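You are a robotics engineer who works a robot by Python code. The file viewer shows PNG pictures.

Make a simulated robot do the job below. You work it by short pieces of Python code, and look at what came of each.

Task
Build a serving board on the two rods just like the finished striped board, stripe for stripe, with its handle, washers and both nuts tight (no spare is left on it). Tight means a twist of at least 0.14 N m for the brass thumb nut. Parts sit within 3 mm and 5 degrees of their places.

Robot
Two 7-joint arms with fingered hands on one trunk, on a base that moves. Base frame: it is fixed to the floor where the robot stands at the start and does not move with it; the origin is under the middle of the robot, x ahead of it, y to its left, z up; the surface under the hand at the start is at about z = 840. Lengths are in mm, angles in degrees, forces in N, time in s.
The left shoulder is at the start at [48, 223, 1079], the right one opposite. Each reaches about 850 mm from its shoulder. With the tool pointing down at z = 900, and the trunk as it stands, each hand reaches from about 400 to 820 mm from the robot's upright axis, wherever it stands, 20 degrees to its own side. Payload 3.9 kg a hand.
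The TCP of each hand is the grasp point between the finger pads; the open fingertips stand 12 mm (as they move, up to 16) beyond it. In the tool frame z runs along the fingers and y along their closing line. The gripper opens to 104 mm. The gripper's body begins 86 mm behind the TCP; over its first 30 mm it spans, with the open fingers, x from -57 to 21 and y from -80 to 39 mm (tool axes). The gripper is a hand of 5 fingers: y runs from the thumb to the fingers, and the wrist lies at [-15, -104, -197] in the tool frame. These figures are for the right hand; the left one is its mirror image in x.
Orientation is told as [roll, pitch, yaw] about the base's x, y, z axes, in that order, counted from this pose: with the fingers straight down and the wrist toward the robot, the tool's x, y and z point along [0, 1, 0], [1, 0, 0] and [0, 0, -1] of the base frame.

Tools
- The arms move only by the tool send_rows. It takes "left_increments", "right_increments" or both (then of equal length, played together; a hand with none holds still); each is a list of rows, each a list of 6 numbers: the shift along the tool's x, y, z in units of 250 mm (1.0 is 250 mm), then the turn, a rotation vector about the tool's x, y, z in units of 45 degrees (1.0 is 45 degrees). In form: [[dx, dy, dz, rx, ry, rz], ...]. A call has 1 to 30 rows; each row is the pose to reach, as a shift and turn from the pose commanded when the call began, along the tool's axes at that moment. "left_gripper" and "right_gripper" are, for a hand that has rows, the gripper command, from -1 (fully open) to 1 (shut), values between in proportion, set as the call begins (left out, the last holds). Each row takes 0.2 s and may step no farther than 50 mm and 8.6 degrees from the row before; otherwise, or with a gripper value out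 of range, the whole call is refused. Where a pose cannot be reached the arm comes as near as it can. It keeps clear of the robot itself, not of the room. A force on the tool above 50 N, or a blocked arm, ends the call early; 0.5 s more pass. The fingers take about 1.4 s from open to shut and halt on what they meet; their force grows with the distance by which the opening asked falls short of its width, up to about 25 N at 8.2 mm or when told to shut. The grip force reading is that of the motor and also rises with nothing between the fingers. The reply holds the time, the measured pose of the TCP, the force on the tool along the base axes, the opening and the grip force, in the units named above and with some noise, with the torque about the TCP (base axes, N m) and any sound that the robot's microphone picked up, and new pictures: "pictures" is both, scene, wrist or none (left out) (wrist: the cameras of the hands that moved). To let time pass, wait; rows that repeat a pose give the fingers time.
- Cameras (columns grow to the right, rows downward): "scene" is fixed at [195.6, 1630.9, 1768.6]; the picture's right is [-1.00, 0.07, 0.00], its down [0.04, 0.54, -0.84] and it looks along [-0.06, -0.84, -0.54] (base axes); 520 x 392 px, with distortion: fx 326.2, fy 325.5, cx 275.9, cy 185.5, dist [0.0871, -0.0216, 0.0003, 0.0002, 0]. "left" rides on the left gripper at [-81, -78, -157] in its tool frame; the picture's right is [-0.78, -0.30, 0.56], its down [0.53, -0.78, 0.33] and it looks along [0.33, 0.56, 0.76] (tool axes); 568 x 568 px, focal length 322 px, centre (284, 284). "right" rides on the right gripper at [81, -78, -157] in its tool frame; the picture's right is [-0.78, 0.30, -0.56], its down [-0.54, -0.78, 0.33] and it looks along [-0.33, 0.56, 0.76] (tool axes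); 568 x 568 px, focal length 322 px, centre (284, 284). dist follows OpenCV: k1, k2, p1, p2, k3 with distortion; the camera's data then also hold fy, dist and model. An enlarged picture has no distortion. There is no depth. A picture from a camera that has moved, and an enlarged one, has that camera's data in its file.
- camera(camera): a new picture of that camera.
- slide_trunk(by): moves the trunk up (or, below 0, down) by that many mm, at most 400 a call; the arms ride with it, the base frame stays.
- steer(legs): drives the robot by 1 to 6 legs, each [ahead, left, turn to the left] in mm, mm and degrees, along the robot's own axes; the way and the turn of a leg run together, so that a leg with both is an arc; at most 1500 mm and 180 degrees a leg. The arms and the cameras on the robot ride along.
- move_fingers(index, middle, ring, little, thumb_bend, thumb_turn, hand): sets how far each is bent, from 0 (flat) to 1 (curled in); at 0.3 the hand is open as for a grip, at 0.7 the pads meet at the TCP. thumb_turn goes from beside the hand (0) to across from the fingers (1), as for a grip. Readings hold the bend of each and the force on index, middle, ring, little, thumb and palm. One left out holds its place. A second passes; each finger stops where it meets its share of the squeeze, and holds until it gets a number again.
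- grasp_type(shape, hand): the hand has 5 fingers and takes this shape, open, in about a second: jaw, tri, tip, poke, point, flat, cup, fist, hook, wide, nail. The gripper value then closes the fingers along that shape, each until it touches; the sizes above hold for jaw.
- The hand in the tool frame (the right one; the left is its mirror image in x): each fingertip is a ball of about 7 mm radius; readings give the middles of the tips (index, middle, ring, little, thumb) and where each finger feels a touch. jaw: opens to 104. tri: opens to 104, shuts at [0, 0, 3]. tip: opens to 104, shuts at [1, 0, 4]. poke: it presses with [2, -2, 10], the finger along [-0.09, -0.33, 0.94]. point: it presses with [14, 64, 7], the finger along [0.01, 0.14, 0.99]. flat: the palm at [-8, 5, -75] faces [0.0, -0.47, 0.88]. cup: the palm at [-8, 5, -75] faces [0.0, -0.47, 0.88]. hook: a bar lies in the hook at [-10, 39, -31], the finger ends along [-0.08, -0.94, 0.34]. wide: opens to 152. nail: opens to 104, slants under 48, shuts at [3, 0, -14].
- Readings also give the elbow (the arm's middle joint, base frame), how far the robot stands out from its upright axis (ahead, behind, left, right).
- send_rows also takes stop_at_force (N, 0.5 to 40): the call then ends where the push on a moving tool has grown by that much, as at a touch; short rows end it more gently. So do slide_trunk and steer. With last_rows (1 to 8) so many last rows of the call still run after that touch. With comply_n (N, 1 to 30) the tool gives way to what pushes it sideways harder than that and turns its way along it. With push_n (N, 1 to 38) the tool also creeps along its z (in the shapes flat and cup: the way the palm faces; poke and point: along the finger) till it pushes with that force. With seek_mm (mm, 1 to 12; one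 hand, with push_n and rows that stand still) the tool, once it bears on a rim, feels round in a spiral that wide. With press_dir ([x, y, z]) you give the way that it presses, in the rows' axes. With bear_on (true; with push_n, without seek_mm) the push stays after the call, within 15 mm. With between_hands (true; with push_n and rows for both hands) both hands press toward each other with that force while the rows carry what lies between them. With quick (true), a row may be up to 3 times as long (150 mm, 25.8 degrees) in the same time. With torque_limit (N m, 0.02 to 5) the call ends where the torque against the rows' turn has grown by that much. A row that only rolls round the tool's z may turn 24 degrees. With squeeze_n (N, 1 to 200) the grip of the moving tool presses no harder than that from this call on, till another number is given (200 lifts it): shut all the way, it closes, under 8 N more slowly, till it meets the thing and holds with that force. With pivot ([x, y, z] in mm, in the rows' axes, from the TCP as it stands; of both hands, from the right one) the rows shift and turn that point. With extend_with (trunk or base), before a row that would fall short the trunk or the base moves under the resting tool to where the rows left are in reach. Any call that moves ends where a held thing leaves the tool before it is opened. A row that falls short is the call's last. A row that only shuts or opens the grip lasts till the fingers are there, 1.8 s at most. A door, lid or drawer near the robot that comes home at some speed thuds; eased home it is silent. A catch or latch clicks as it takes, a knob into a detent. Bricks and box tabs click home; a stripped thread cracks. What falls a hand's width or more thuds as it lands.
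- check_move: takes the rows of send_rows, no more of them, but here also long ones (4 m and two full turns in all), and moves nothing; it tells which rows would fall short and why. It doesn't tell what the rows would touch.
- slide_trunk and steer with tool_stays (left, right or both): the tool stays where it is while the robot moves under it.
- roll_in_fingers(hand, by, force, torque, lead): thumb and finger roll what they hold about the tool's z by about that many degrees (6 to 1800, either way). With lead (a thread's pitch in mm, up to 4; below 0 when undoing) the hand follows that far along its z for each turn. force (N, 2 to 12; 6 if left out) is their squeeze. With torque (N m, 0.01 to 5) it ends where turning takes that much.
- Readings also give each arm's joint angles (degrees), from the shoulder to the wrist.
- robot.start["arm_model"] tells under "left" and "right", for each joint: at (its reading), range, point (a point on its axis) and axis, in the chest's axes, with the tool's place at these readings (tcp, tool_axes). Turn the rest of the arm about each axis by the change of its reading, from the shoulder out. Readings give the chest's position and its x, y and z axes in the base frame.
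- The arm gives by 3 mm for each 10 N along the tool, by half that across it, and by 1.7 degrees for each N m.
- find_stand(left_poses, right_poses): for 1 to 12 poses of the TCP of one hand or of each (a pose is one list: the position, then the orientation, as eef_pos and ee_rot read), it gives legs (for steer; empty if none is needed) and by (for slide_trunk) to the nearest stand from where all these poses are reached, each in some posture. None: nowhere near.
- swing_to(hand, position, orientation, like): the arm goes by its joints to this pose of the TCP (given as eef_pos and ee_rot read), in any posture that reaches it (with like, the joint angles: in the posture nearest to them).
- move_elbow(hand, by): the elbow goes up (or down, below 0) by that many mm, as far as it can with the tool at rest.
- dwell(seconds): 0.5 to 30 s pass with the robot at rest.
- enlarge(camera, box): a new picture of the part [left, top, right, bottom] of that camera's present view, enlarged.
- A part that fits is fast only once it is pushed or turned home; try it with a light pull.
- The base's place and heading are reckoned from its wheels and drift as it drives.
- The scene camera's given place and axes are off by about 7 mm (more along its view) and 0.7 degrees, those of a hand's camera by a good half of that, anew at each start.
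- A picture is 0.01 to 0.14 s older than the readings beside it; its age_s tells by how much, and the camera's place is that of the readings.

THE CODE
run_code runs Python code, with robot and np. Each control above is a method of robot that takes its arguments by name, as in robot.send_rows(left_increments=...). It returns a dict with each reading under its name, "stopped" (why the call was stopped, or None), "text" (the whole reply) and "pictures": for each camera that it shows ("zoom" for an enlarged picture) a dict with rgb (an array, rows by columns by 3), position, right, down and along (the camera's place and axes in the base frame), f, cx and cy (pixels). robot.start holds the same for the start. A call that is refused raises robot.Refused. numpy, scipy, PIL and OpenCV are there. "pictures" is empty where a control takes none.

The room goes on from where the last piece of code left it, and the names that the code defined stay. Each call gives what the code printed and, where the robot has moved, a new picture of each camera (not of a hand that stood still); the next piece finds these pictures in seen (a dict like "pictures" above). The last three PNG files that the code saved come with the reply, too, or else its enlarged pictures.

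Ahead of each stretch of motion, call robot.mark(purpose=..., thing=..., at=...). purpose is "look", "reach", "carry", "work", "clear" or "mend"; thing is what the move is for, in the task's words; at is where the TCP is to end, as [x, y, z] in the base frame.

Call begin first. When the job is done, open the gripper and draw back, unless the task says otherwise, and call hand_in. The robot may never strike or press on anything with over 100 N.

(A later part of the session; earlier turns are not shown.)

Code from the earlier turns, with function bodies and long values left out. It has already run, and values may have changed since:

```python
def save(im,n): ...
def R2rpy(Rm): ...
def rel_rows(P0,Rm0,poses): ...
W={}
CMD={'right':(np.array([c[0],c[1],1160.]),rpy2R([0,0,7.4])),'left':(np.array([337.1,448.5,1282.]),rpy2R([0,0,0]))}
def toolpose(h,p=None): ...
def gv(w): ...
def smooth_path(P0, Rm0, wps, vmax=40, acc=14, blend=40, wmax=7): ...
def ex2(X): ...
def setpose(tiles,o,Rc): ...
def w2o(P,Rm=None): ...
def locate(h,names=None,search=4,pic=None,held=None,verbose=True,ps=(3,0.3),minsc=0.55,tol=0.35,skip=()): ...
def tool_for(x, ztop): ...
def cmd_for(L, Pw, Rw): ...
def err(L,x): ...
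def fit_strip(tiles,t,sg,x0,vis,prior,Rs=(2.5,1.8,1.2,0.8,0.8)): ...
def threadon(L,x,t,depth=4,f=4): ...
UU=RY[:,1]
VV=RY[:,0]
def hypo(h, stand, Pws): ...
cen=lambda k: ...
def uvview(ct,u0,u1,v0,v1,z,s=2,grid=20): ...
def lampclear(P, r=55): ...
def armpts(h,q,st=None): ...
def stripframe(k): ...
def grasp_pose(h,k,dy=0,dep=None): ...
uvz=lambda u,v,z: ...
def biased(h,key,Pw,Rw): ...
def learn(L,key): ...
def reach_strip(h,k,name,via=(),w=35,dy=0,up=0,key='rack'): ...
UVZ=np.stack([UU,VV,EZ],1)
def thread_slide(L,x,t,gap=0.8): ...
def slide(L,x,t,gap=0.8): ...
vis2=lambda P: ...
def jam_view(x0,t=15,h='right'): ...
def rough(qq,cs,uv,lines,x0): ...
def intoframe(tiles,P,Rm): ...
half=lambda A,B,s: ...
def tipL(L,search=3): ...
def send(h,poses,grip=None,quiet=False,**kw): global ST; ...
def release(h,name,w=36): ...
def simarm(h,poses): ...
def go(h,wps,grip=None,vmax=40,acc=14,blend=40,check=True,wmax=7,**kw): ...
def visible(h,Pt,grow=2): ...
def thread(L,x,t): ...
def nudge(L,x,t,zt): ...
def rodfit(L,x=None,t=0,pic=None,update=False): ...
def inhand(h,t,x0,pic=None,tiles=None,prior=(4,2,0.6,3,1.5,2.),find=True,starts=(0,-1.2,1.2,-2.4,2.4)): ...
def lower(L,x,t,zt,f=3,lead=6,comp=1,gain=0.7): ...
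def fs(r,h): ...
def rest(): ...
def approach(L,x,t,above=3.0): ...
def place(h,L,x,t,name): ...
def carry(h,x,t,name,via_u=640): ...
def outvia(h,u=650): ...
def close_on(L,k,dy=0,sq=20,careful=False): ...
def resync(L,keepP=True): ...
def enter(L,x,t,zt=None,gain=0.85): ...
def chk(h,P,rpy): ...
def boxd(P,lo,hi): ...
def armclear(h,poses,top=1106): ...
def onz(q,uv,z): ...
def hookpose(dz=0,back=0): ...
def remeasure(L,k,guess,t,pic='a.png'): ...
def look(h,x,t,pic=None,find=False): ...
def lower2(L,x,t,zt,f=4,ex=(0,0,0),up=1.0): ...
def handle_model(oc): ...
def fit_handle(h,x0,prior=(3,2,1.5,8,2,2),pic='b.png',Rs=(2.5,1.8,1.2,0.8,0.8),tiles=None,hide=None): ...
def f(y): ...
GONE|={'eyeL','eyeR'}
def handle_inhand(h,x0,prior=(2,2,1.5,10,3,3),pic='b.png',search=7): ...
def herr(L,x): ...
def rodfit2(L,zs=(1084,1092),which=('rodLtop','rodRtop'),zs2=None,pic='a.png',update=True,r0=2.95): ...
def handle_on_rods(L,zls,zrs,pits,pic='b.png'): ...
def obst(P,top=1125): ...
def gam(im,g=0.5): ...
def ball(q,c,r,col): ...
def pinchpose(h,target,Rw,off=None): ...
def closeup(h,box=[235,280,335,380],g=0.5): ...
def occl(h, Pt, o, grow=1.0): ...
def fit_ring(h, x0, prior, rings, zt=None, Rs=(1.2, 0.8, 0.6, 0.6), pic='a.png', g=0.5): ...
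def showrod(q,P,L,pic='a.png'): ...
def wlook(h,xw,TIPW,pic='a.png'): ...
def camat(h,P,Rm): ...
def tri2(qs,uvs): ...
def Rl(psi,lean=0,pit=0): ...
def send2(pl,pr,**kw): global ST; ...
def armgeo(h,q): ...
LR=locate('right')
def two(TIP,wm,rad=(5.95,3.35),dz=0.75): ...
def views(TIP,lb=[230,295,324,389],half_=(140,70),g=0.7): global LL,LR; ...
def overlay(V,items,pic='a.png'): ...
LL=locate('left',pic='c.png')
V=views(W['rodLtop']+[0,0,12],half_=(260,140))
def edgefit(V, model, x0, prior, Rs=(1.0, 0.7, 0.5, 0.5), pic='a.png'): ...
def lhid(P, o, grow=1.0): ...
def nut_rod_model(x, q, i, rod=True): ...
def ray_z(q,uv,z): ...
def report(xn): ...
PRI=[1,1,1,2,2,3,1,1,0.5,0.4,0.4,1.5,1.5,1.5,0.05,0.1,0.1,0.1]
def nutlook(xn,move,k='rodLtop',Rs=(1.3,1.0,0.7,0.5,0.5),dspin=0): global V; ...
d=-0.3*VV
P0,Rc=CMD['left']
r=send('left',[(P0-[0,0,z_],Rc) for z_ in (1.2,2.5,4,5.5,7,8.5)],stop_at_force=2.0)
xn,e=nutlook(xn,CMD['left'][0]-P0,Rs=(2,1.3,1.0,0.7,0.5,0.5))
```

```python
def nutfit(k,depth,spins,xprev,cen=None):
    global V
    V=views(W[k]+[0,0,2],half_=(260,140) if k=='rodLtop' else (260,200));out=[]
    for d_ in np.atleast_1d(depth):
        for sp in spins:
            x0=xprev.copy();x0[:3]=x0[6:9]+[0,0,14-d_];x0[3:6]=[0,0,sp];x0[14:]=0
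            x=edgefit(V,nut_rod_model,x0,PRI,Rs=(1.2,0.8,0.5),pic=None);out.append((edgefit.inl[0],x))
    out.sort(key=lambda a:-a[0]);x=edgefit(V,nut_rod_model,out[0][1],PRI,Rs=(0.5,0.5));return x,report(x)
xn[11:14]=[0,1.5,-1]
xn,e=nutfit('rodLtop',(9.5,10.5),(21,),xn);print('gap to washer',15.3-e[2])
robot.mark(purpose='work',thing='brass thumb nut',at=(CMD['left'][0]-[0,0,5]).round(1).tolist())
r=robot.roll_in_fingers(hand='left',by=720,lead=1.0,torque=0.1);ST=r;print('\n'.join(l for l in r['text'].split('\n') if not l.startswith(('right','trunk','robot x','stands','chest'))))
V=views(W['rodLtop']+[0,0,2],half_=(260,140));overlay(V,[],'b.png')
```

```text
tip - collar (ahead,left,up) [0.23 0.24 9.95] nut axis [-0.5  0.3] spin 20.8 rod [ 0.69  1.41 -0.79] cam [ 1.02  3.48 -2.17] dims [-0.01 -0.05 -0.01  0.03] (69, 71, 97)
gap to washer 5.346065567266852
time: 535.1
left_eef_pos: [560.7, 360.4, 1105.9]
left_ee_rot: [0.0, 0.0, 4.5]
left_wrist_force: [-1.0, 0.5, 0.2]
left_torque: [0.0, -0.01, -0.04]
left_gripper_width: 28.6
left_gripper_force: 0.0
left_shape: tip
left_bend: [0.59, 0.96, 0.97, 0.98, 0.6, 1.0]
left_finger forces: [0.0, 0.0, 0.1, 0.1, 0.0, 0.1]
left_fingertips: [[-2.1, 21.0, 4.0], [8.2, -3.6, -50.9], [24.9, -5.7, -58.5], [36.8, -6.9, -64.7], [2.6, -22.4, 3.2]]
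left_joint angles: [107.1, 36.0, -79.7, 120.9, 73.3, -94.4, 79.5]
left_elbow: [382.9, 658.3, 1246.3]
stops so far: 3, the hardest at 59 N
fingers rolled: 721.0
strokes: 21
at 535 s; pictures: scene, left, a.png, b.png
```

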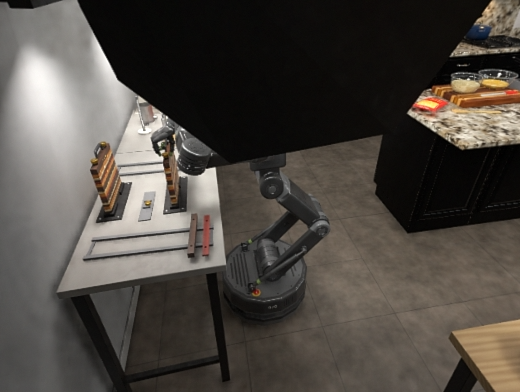

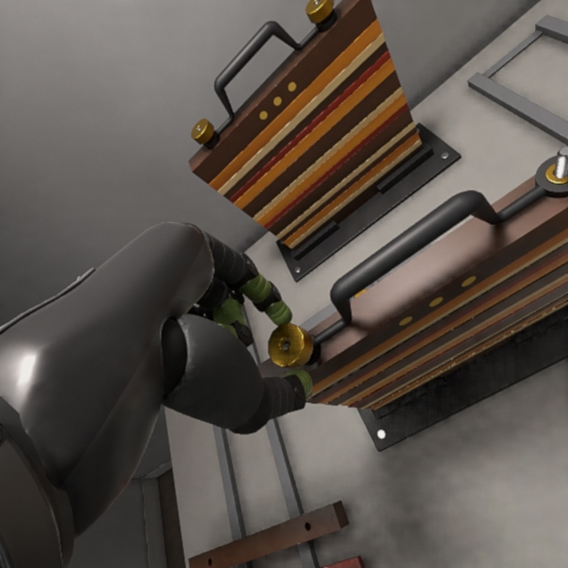

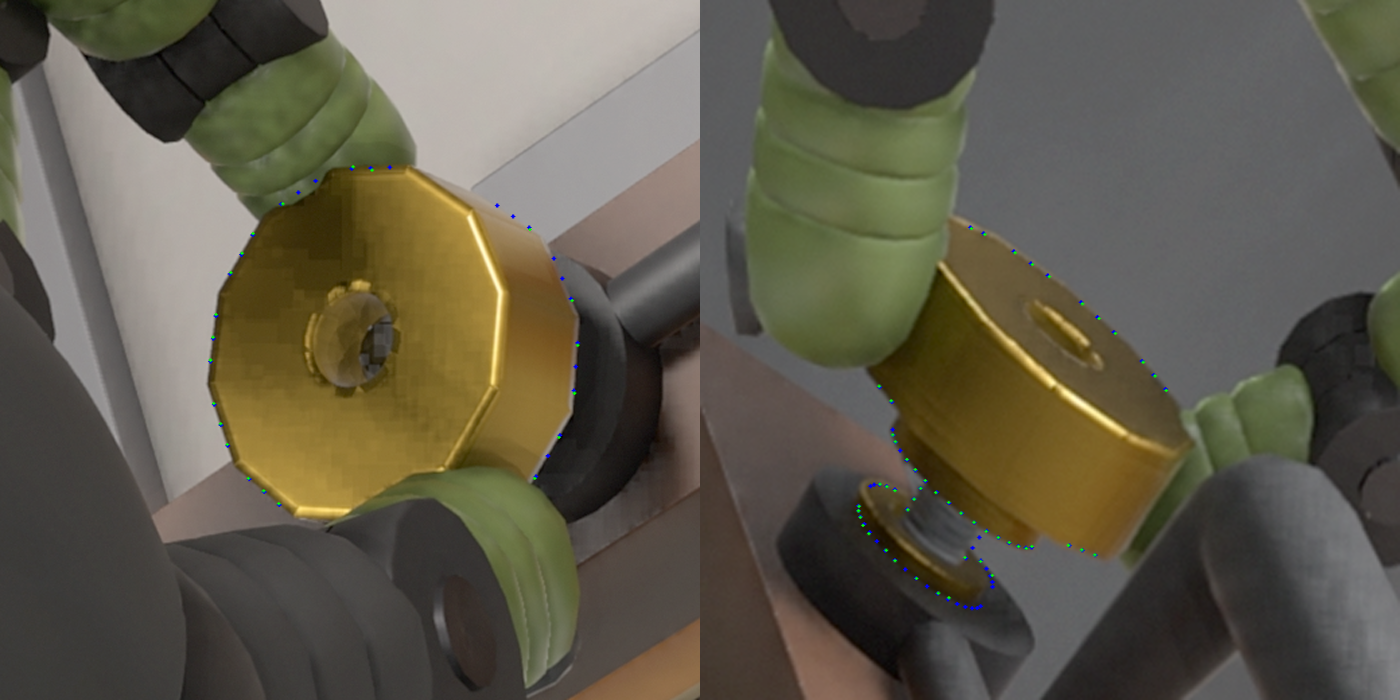

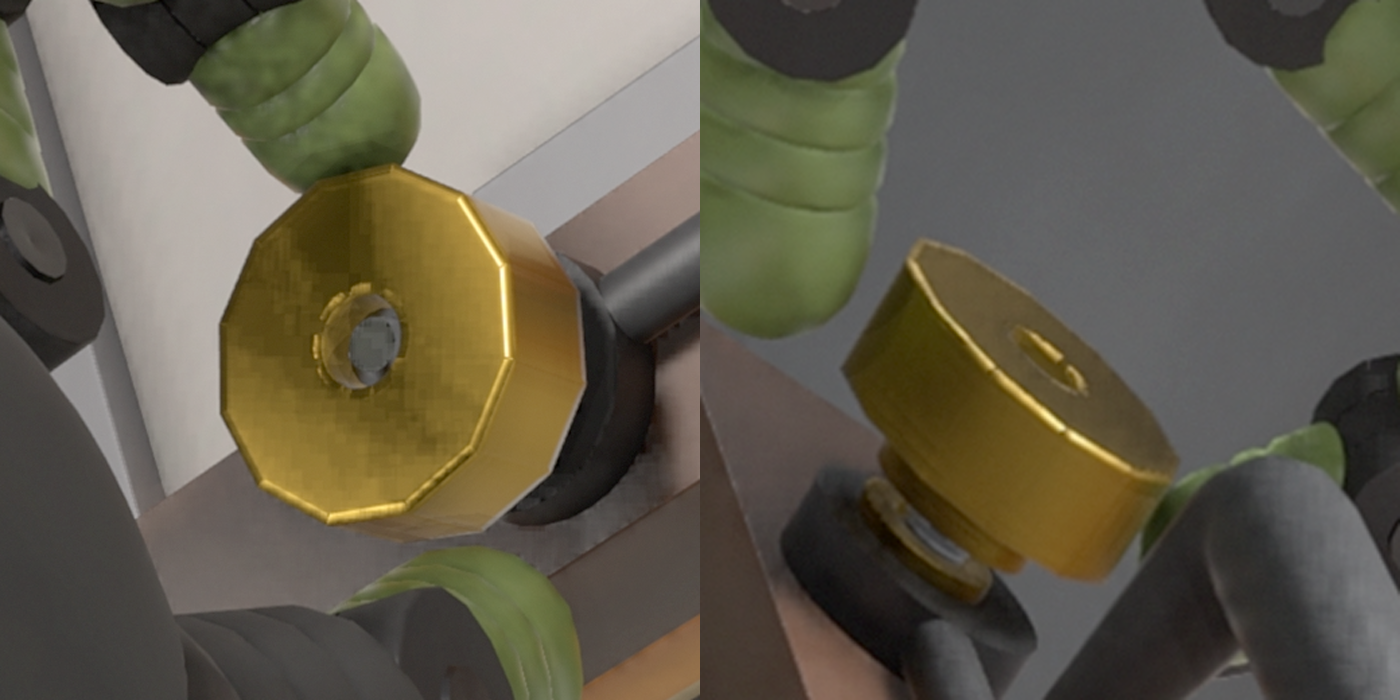

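```python
xn,e=nutfit('rodLtop',(12,),(2,10,20),xn);print('gap to washer',15.3-e[2])
def roll(by,torque,**kw):
    global ST
    r=robot.roll_in_fingers(hand='left',by=by,lead=1.0,torque=torque,**kw);ST=r
    print('\n'.join(l for l in r['text'].split('\n') if not l.startswith(('right','trunk','robot x','stands','chest','left_shape','left_bend','left_elbow'))));return r
r=roll(1440,0.19)
V=views(W['rodLtop']+[0,0,2],half_=(260,140));overlay(V,[],'b.png')
```

```text
tip - collar (ahead,left,up) [-0.05 -0.07 12.49] nut axis [-0.5  0.1] spin 30.0 rod [ 0.85  1.58 -0.74] cam [ 0.77  3.38 -2.46] dims [-0.01 -0.06 -0.05  0.01] (77, 78, 95)
gap to washer 2.8130777316135216
time: 599.9
left_eef_pos: [572.2, 365.0, 1107.9]
left_ee_rot: [0.9, 0.1, -3.4]
left_wrist_force: [-1.0, -0.3, 0.4]
left_mean force: [-0.36, 0.09, -0.38]
left_torque: [0.02, 0.0, -0.03]
left_gripper_width: 34.8
left_gripper_force: 0.0
left_finger forces: [0.1, 0.0, 0.1, 0.0, 0.7, 0.1]
left_fingertips: [[1.1, 23.8, 4.1], [9.3, -4.7, -47.2], [24.9, -6.5, -54.9], [36.5, -7.9, -61.9], [-0.1, -23.9, 2.4]]
left_touch: [-, -, -, -, [-2.1, -17.3, 3.0]]
left_joint angles: [100.8, 36.8, -73.1, 118.5, 71.5, -93.7, 67.2]
stops so far: 3, the hardest at 59 N
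fingers rolled: 660.0
strokes: 19
stopped: the twist at the wrist rose to the torque asked for
at 600 s; pictures: scene, left, a.png, b.png
```

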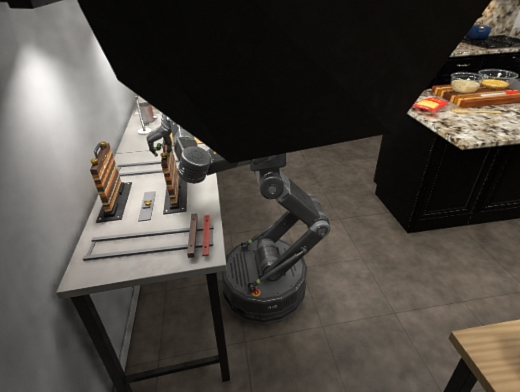

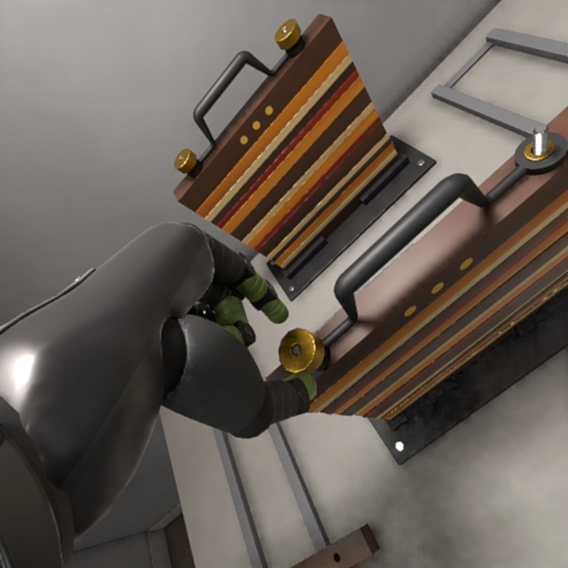

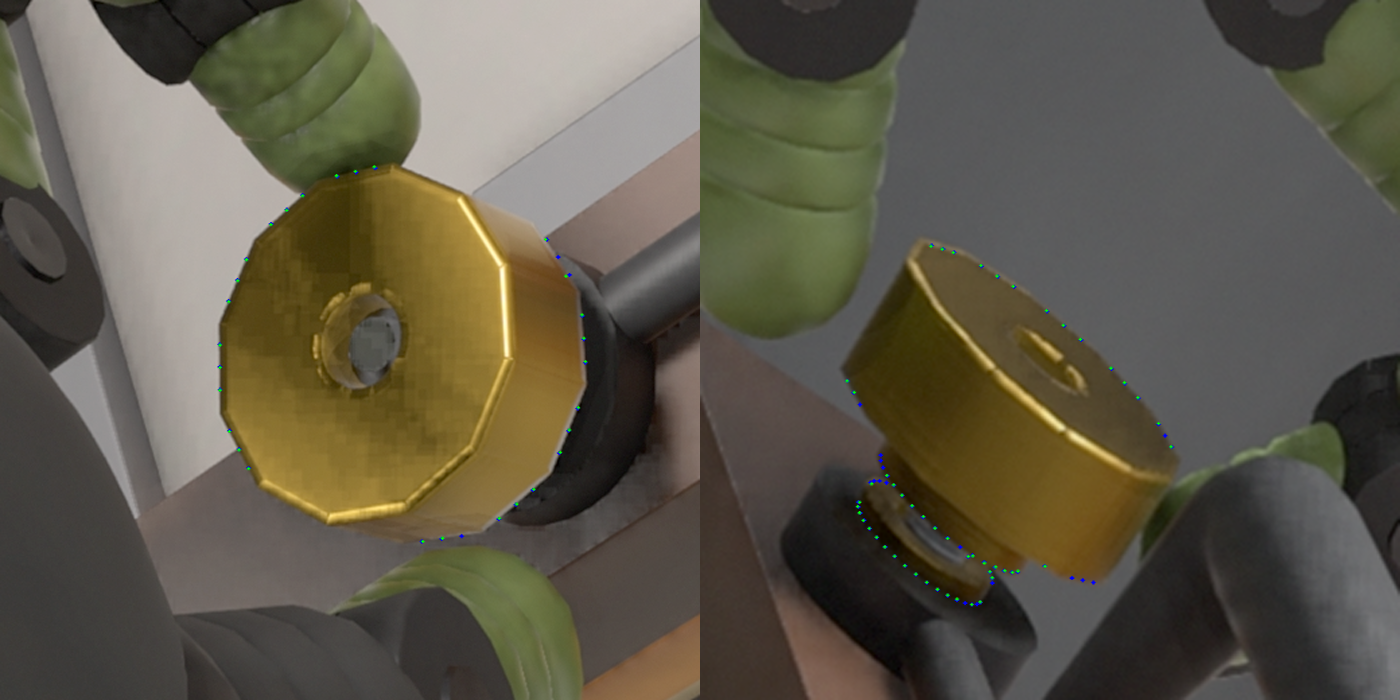

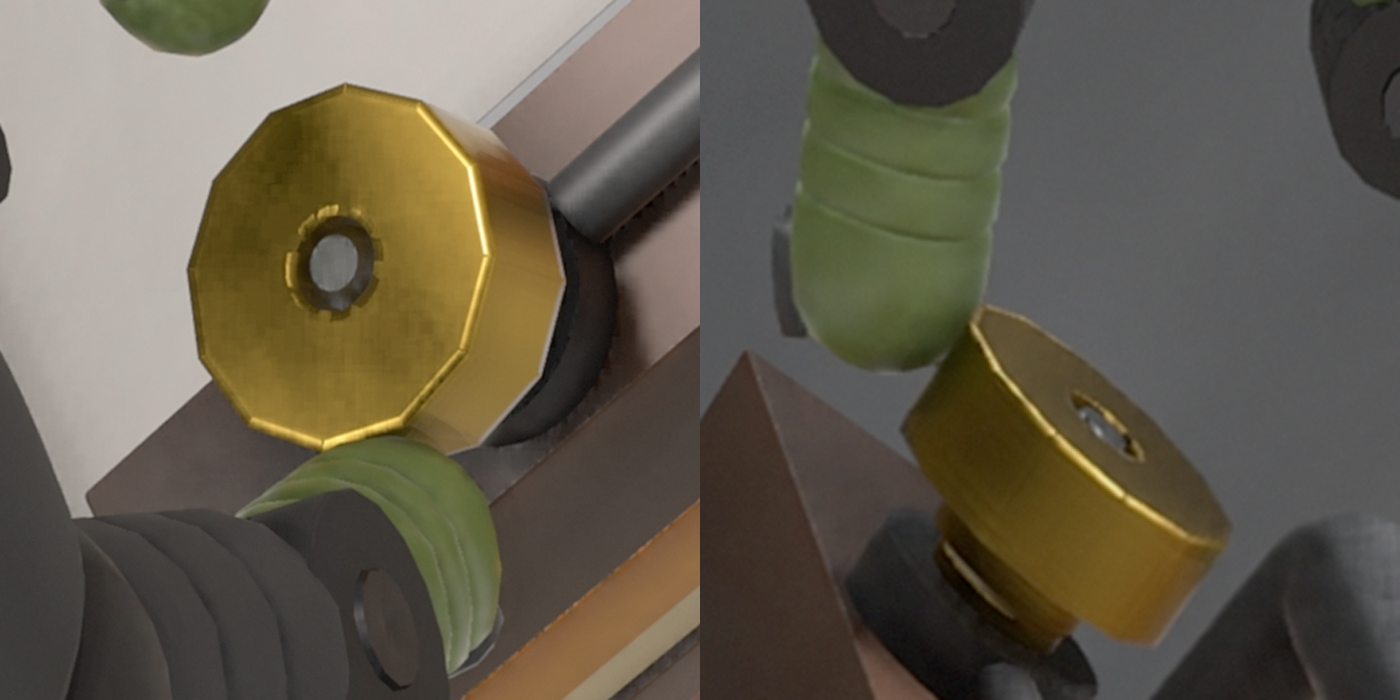

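```python
tp=toolpose('left');CMD['left']=((tp[0]+ST['left_eef_pos'])/2,tp[1])
Nc,e1=tri2(V,[(334,263),(1108-700,426)]);print(e1,((Nc-W['rodLtop'])@UVZ).round(2),'in tool',(LL['R'].T@(Nc-LL['P'])).round(2))
q=setpose([LR['p']],LR['o'],LR['Rc'])[0];save(np.hstack([LR['p']['rgb'],LL['p']['rgb']]),'a.png');print(tipL(LL,search=9))
```

```text
[0.16, 0.16] [ 6.73 -1.42  0.1 ] in tool [-3.31 -6.5   3.92]
   tip rodRtop [-0.69  6.8   0.  ] score 0.60 r 2.39
(array([ 579.63038764,  209.41136379, 1104.42897808]), np.float64(0.6005382014456135))
at 600 s; pictures: a.png
```

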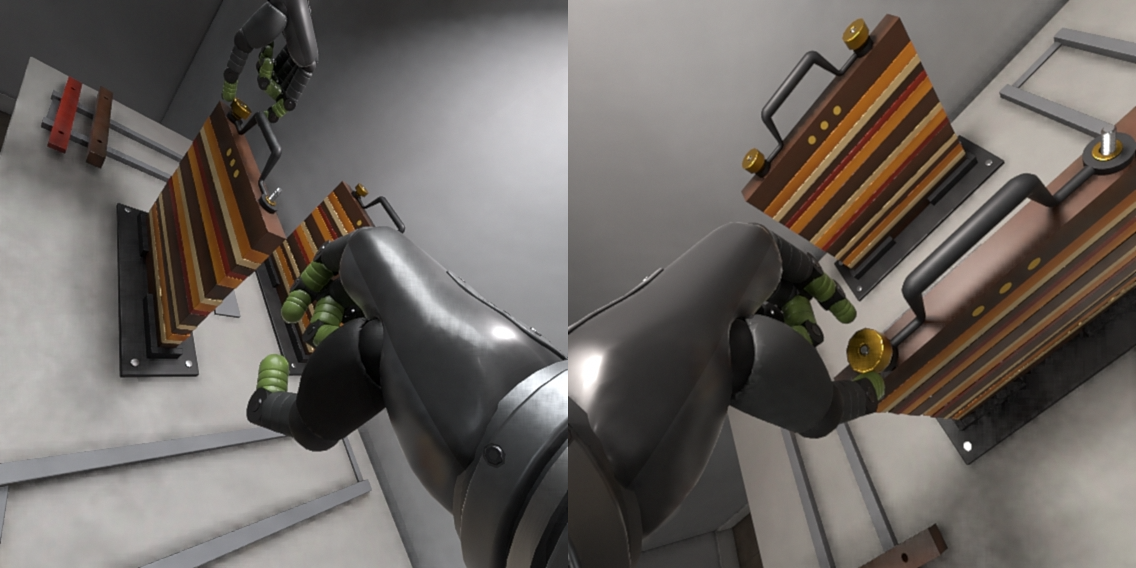

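```python
P0,Rc=CMD['left'];RNA=Rl(140,6);PwA=W['nutA']-[0,0,3.8]-RNA@np.array([0.5,-2.2,4.8])
robot.mark(purpose='clear',thing='brass thumb nut',at=(P0-11*UU+[0,0,30]).round(1).tolist())
back=-11*UU-1.5*VV
r=send('left',[(P0+back*s_,Rc) for s_ in (0.12,0.3,0.5,0.7,0.88,1)]+[(P0+back+[0,0,z_],Rc) for z_ in (3,12,24)])
V=views(W['rodLtop']+[0,0,2],half_=(260,140));overlay(V,[(W['rodLtop'],2.05,(255,0,0))],'b.png')
P0,Rc=CMD['left'];off=np.array([-3.0,-0.3,-1.0])
wps=[(P0+[0,0,25],Rc),(w2o(uvz(680,310,1140)),Rl(45)),(w2o(uvz(728,305,1020)),Rl(95,3)),(w2o(PwA-off+[0,0,85]),RNA),(w2o(PwA-off+[0,0,26]),RNA)]
poses=smooth_path(P0,Rc,wps,40,9,35,7.5);A=armclear('left',poses+[(w2o(PwA-off),RNA)],1125);print(len(poses));print(A[:,:5].round().astype(int).T,A[-1].round())
print(robot.check_move(left_increments=rel_rows(P0,Rc,poses+[(w2o(PwA-off),RNA)]))['text'].split('\n')[0])
```

```text
t 602.3 left [561.7, 363.9, 1132.7] [0.9, 0.1, -3.4] F [-0.6, 0.3, 0.1] T [-0.02, -0.02, 0.02] w 34.9 q [103, 36, -71, 118, 75, -96, 68] | cmd [ 561.7  363.  1132. ] [ 0.9  0.2 -3.4]
24
[[  0   0   0   0   0   0   0   0   0   0   0   0   0   0   0   0   0   0   0   0   0   0   0   0   0]
 [ 15   9  10  17  13  11  11  12  14  17  22  29  37  47  57  68  79  88  86 102 112 115 118 119 127]
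 [217 227 230 225 221 219 219 213 201 191 182 174 168 161 154 141 122 104  86  69  62  62  62  62  62]
 [227 239 240 233 227 224 224 216 204 194 186 181 179 179 159 141 122 104  86  69  62  62  62  62  62]
 [185 197 201 196 189 182 175 161 143 126 112 100  92  90  92  95 100 108 116 125 128 128 128 128 128]] [   0.  127.   62.   62.  128.  519.  446. 1088.   76.    8.  -71.   34.  103.  -97. -117.]
every row is in reach
at 602 s; pictures: scene, left, b.png
```

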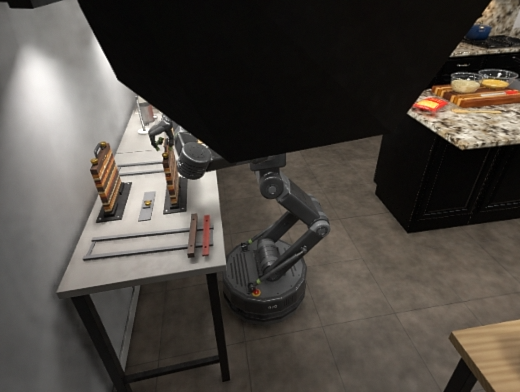

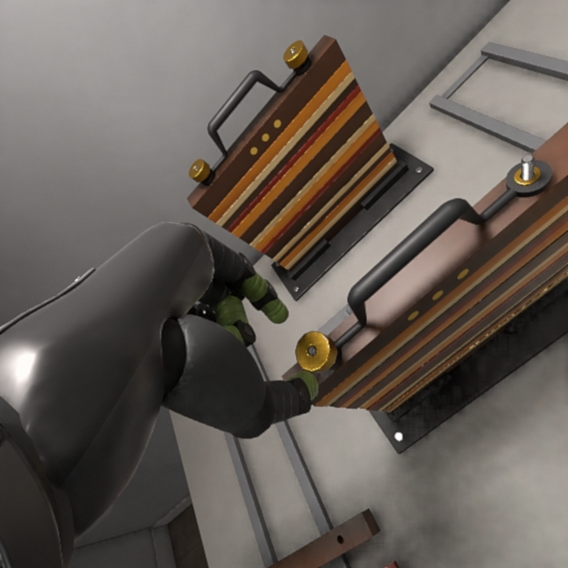

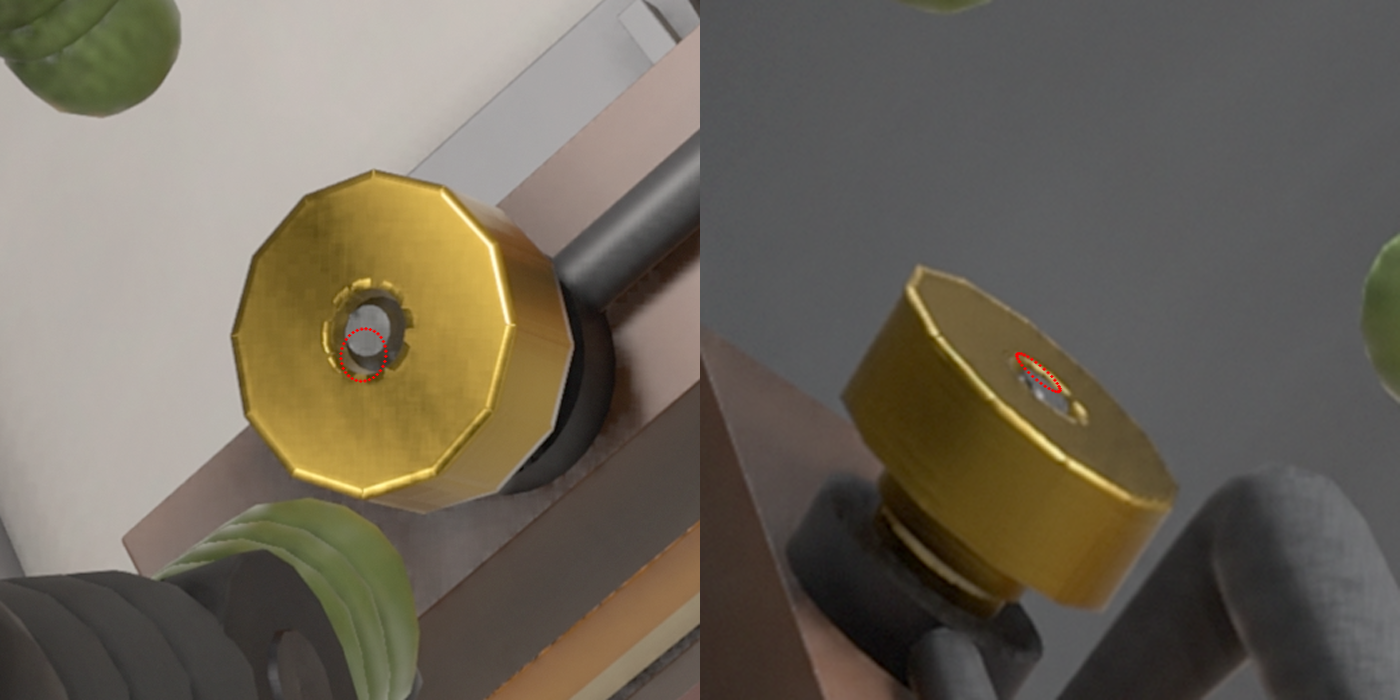

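```python
robot.mark(purpose='reach',thing='brass thumb nut',at=w2o(PwA).round(1).tolist())
r=go('left',wps,grip=gv(29.5),vmax=40,acc=9,blend=35,wmax=7.5);print(r['left_fingertips'])
LL=locate('left',pic='c.png');print(((LL['P']-PwA)@UVZ).round(2),R2rpy(LL['R']),R2rpy(RNA))
zt=closeup('left',[200,280,350,430],0.6);save(zt['rgb'],'a.png')
```

```text
sim: clearance 9 elbow [ 385.  655. 1241.] end [  78.    9.  -70.   37.  104.  -99. -114.] [ 454.  521. 1098.]
t 607.5 left [680.4, 363.7, 885.1] [5.8, -0.2, -132.1] F [1.1, -0.1, 1.1] T [-0.01, -0.02, 0.0] w 25.7 q [78, 9, -70, 38, 104, -99, -113] | cmd [681.3 364.9 885.9] [   6.     0.  -132.1]
[[0.8, 21.2, 4.6], [9.3, -4.7, -47.2], [24.9, -6.5, -54.9], [36.5, -7.9, -61.9], [-0.2, -21.6, 2.7]]
left located: tool [677.46 362.24 884.43] [   5.9    -0.04 -132.15] shift [-3.29 -0.03 -1.17] [ 0.   -0.03 -0.02] n 3 sd [0.3  0.28 0.24 0.08 0.08 0.05] rms 0.08 out []
[-0.71 -0.69 25.57] [   5.89813054   -0.03623864 -132.15328478] [   6.     0.  -132.1]
at 608 s; pictures: scene, left, c.png, a.png
```

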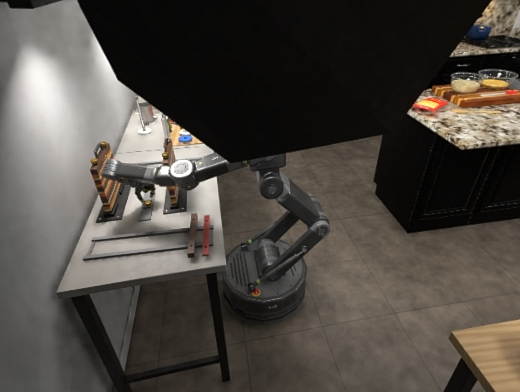

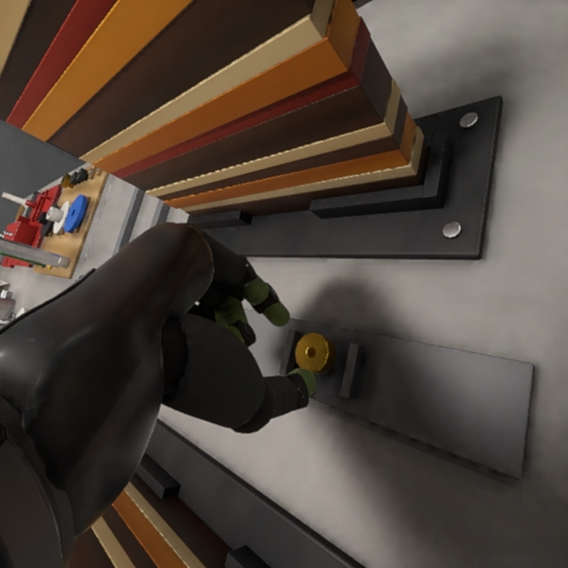

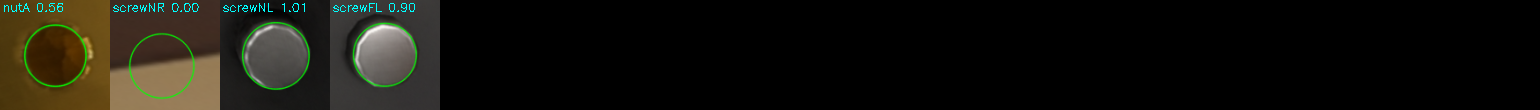

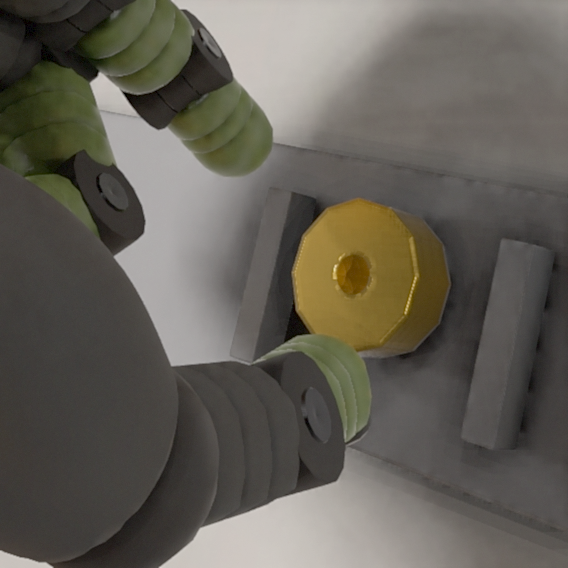

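```python
PwA2=PwA+RNA@np.array([0,1.0,0]);tg=cmd_for(LL,PwA2,RNA)
r=send('left',[(tg[0]+[0,0,z_],tg[1]) for z_ in (21,15,10,6,3,0)],grip=gv(33),stop_at_force=2.5);print(r['left_fingertips'],r['left_finger forces'],r.get('left_touch'))
LL=locate('left',pic='c.png');print(((LL['P']-PwA).round(2))@UVZ,'nut top in tool',(LL['R'].T@(W['nutA']-LL['P'])).round(2))
zt=closeup('left',[220,285,350,415],0.6);save(zt['rgb'],'a.png')
```

```text
t 609.1 left [681.0, 363.2, 859.4] [6.2, 0.3, -132.1] F [-0.1, 0.0, -0.1] T [0.01, 0.03, 0.02] w 29.0 q [76, 8, -70, 35, 102, -97, -116] | cmd [681.2 365.  860.3] [   6.1    0.  -132. ]
[[0.1, 23.2, 4.3], [9.3, -4.7, -47.2], [24.9, -6.5, -54.9], [36.5, -7.9, -61.9], [0.4, -24.1, 2.7]] [0.0, 0.0, 0.0, 0.0, 0.3, 0.0] [None, None, None, None, [-5.3, -29.4, 6.7]]
left located: tool [678.59 362.87 859.47] [   6.18    0.33 -132.19] shift [-2.83  0.37 -1.78] [-0.   -0.08 -0.07] n 3 sd [0.27 0.25 0.23 0.08 0.08 0.05] rms 0.07 out []
[ 0.49444925 -0.22004531  0.62      ] nut top in tool [ 0.34 -1.95  1.6 ]
at 609 s; pictures: scene, left, c.png, a.png
```

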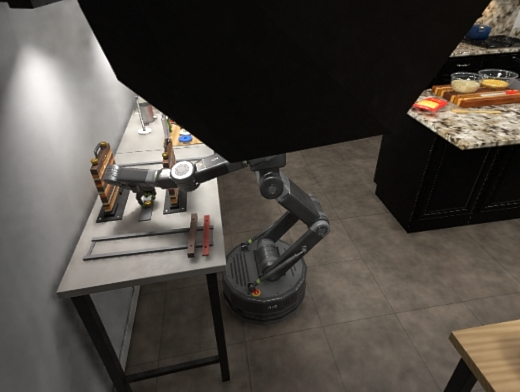

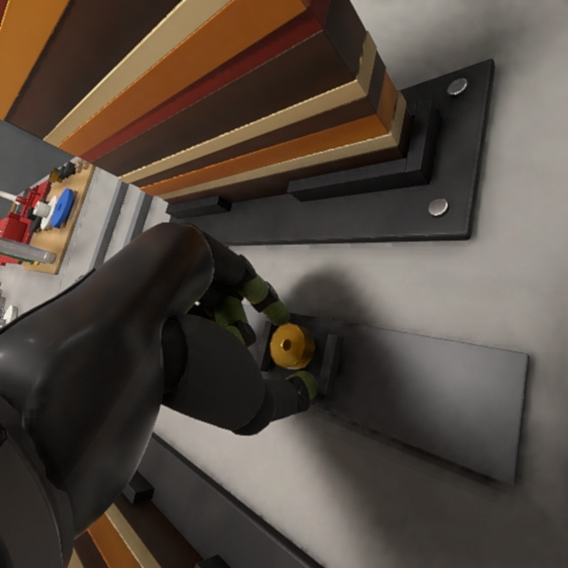

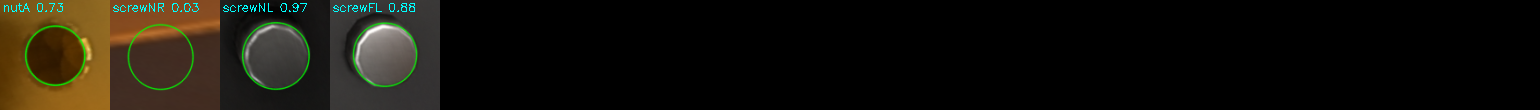

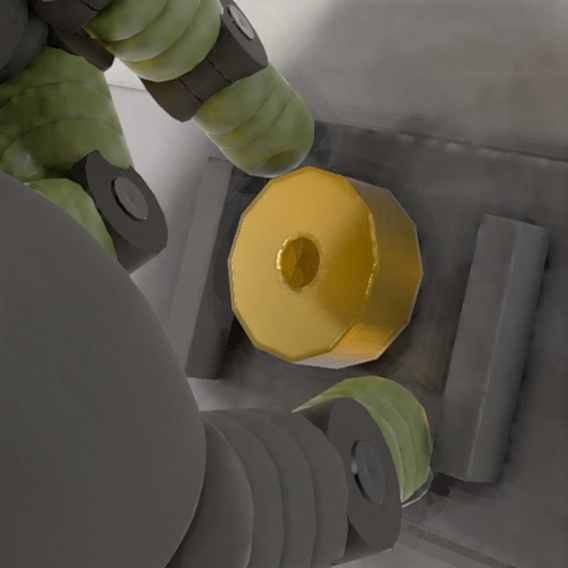

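```python
P0,Rc=CMD['left'];P1=P0-[0,0,0.9]
r=send('left',[(P0,Rc)]+[(P1,Rc)]*5,grip=1,squeeze_n=8);print(r['left_finger forces'],r['left_fingertips'],r.get('left_touch'))
zt1=closeup('left',[220,285,340,405],0.6)
if r['left_finger forces'][4]>4:
    robot.mark(purpose='carry',thing='brass thumb nut',at=w2o(W['rodRtop']+[0,0,4]).round(1).tolist());GONE.add('nutA')
    r=send('left',[(P1+[0,0,z_],Rc) for z_ in (4,12,22,30)]);print(r['left_finger forces'],r['left_fingertips'],r.get('left_touch'))
zt=closeup('left',[220,285,340,405],0.6);save(np.hstack([zt1['rgb'],zt['rgb']]),'a.png')
```

```text
t 611.1 left [682.8, 363.8, 859.7] [6.2, 0.3, -132.1] F [-0.6, -0.8, -0.2] T [0.0, 0.0, 0.02] w 17.1 q [76, 8, -70, 35, 102, -97, -116] | cmd [681.2 365.  859.4] [   6.1    0.  -132. ]
[8.4, 0.1, 0.1, 0.0, 8.3, 0.1] [[-0.4, 15.3, 3.7], [7.9, -3.5, -58.2], [24.5, -5.4, -65.2], [36.4, -7.2, -69.5], [0.5, -17.6, 3.3]] [[-0.2, 11.2, 3.6], None, None, None, [-0.2, -13.3, 2.5]]
t 612.4 left [682.4, 364.9, 889.9] [6.2, 0.4, -132.1] F [0.0, -0.6, -1.0] T [-0.03, -0.02, 0.0] w 17.1 q [78, 10, -69, 39, 103, -99, -113] | cmd [681.2 365.  889.4] [   6.1    0.  -132. ]
[8.3, 0.0, 0.0, 0.0, 8.3, 0.0] [[-0.4, 15.3, 3.7], [8.2, -1.8, -58.0], [25.0, -4.8, -65.4], [37.8, -4.5, -71.6], [0.5, -17.6, 3.3]] [[0.0, 10.7, 3.7], None, None, None, [-0.1, -13.9, 3.5]]
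at 612 s; pictures: scene, left, a.png
```

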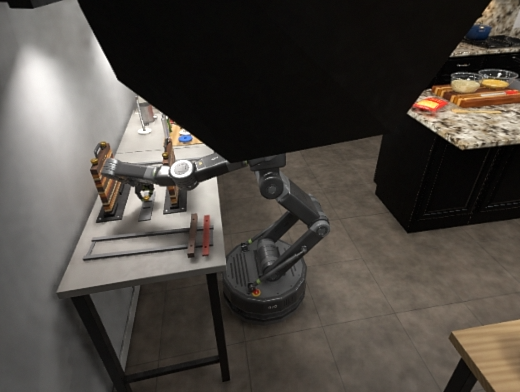

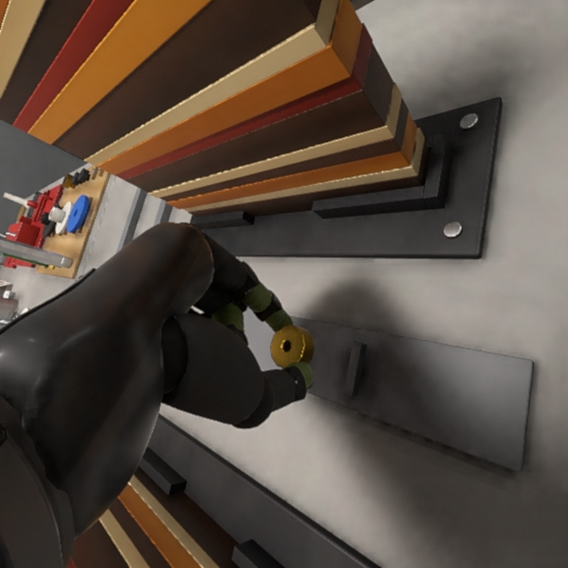

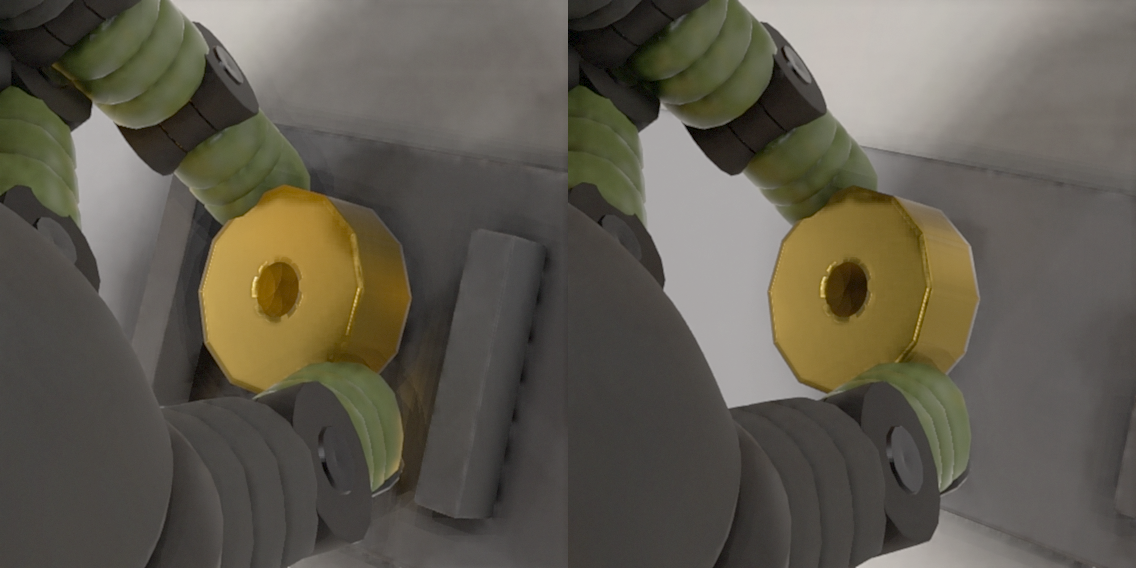

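```python
nt=np.array([0.2,-2.6,1.4]);RN=Rl(8,6);P0,Rc=CMD['left']
Pw=W['rodRtop']+0.8*UU+[0,0,14+11]-RN@nt;tg=w2o(Pw,RN)
wps=[(P0+[0,0,40],Rc),(w2o(uvz(726,295,1025)),Rl(95,6)),(w2o(uvz(685,235,1150)),Rl(42,6)),(w2o(uvz(625,135,1156)),RN),tg]
poses=smooth_path(P0,Rc,wps,40,8,35,7.5);A=armclear('left',poses,1125);print(len(poses),A[:,1:5].min(0).round(),A[-1].round())
assert A[:,2:5].min()>55
r=go('left',wps,vmax=40,acc=8,blend=35,wmax=7.5);print(r['left_finger forces'])
V=views(W['rodRtop']+[0,0,10],half_=(260,200));Nt=LL['P']+LL['R']@nt
overlay(V,[(W['rodRtop'],2.05,(255,0,0)),(Nt,3.4,(0,255,0)),(Nt,12.8,(0,255,0)),(Nt-[0,0,14],6.85,(0,255,255))])
```

```text
25 [29. 63. 63. 78.] [   0.  146.  177.  222.  176.  520.  426. 1264.  108.    5.  -77.   98.   69. -103.   79.]
   sim: clearance 29 elbow [ 418.  619. 1220.] end [ 108.    5.  -77.   98.   69. -103.   79.] [ 456.  494. 1264.]
t 617.9 left [586.4, 203.6, 1130.8] [6.0, -0.1, -0.2] F [-0.5, 0.7, -1.1] T [0.0, -0.01, 0.02] w 17.1 q [111, 5, -81, 98, 72, -99, 80] | cmd [ 584.8  204.1 1130.8] [ 6.   0.  -0.1]
[8.2, 0.0, 0.0, 0.0, 8.2, 0.1]
at 618 s; pictures: scene, left, a.png
```

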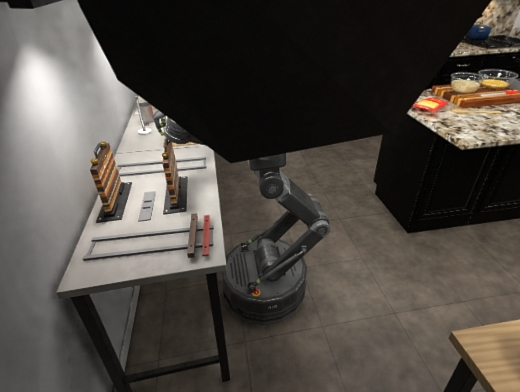

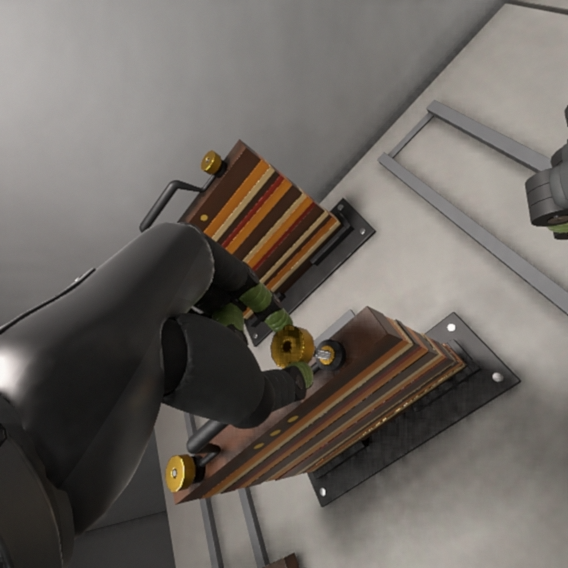

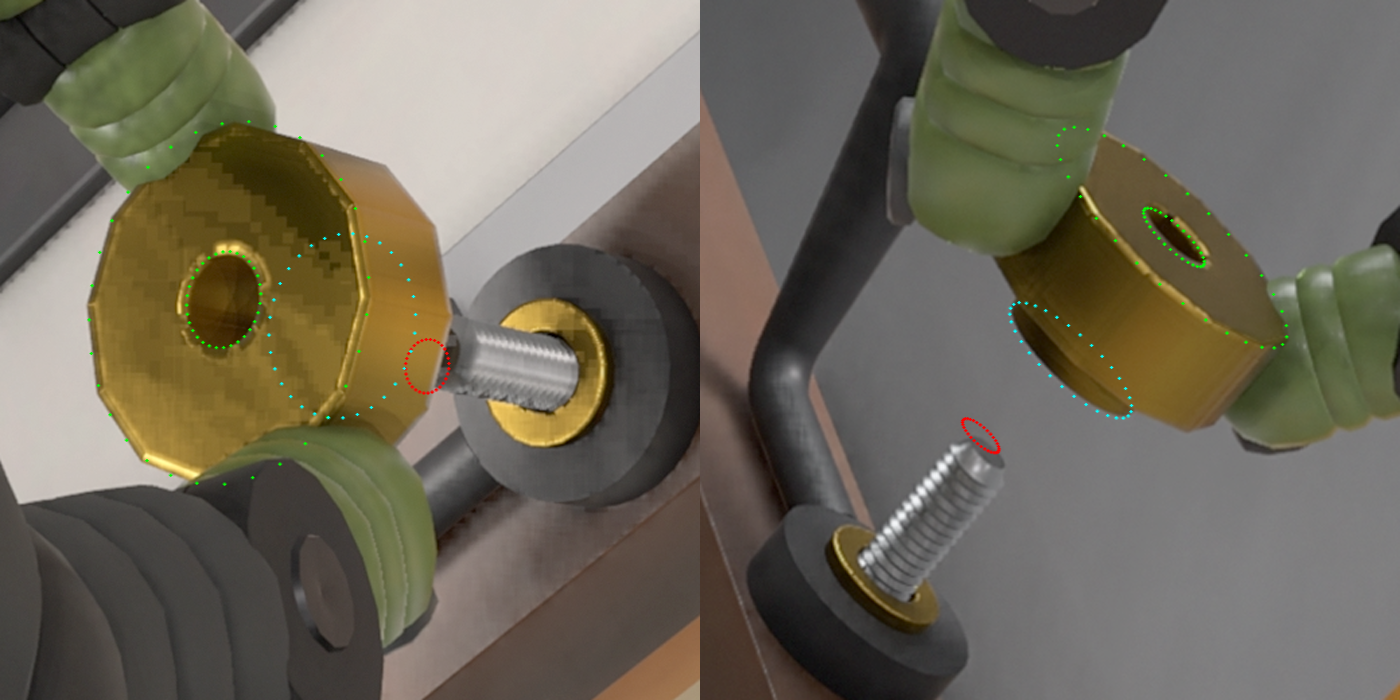

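```python
Nc,e1=tri2(V,[(225,298),(476,235)]);Tc,e2=tri2(V,[(432,352),(286,453)]);print(e1,e2,((Tc-W['rodRtop'])@UVZ).round(2))
vx=onz(V[0],(237,123),Nc[2])-Nc;spin=np.degrees(np.arctan2(vx[1],vx[0]))%30
x0=np.r_[Nc,0,0,spin,Tc,np.zeros(9)]
xn=edgefit(V,nut_rod_model,x0,PRI,Rs=(1.3,1.0,0.7,0.5,0.5),pic='b.png');e=report(xn);print(edgefit.sd.round(2))
ntool=LL['R'].T@(xn[:3]-xn[11:14]-LL['P']);print(ntool)
if edgefit.inl[0]>100 and np.linalg.norm(e[:2])<4:
    P0,Rc=CMD['left'];d=e+[0,0,2.5]
    r=send('left',smooth_path(P0,Rc,[(P0+d,Rc)],vmax=5,acc=4))
    xn,e=nutlook(xn,d,'rodRtop')
```

```text
[0.03, 0.03] [0.05, 0.05] [ 1.2  -0.5  -0.99]
   tip - collar (ahead,left,up) [ -0.75  -0.51 -11.55] nut axis [ 0.1 -0. ] spin 1.8 rod [ 1.44 -0.62 -0.97] cam [ 0.51  0.48 -0.34] dims [-0.    0.01  0.04  0.03] (133, 140, 185)
[0.24 0.41 0.16 0.31 0.33 1.08 0.27 0.48 0.2  0.09 0.11 0.23 0.39 0.39 0.04 0.08 0.06 0.07]
[ 0.17721892 -2.87431285  0.79707355]
t 618.8 left [585.6, 203.7, 1123.2] [6.0, -0.1, -0.3] F [0.9, 0.1, -0.6] T [-0.03, -0.03, -0.01] w 17.1 q [110, 5, -81, 99, 72, -99, 80] | cmd [ 584.2  203.5 1121.7] [ 6.   0.  -0.1]
   tip - collar (ahead,left,up) [ 0.1  -1.19 -1.83] nut axis [ 0.  -0.4] spin 2.1 rod [ 1.64 -0.23  0.26] cam [ 1.35  1.96 -1.  ] dims [-0.03 -0.    0.07 -0.01] (106, 111, 152)
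at 619 s; pictures: scene, left, b.png, a.png
```

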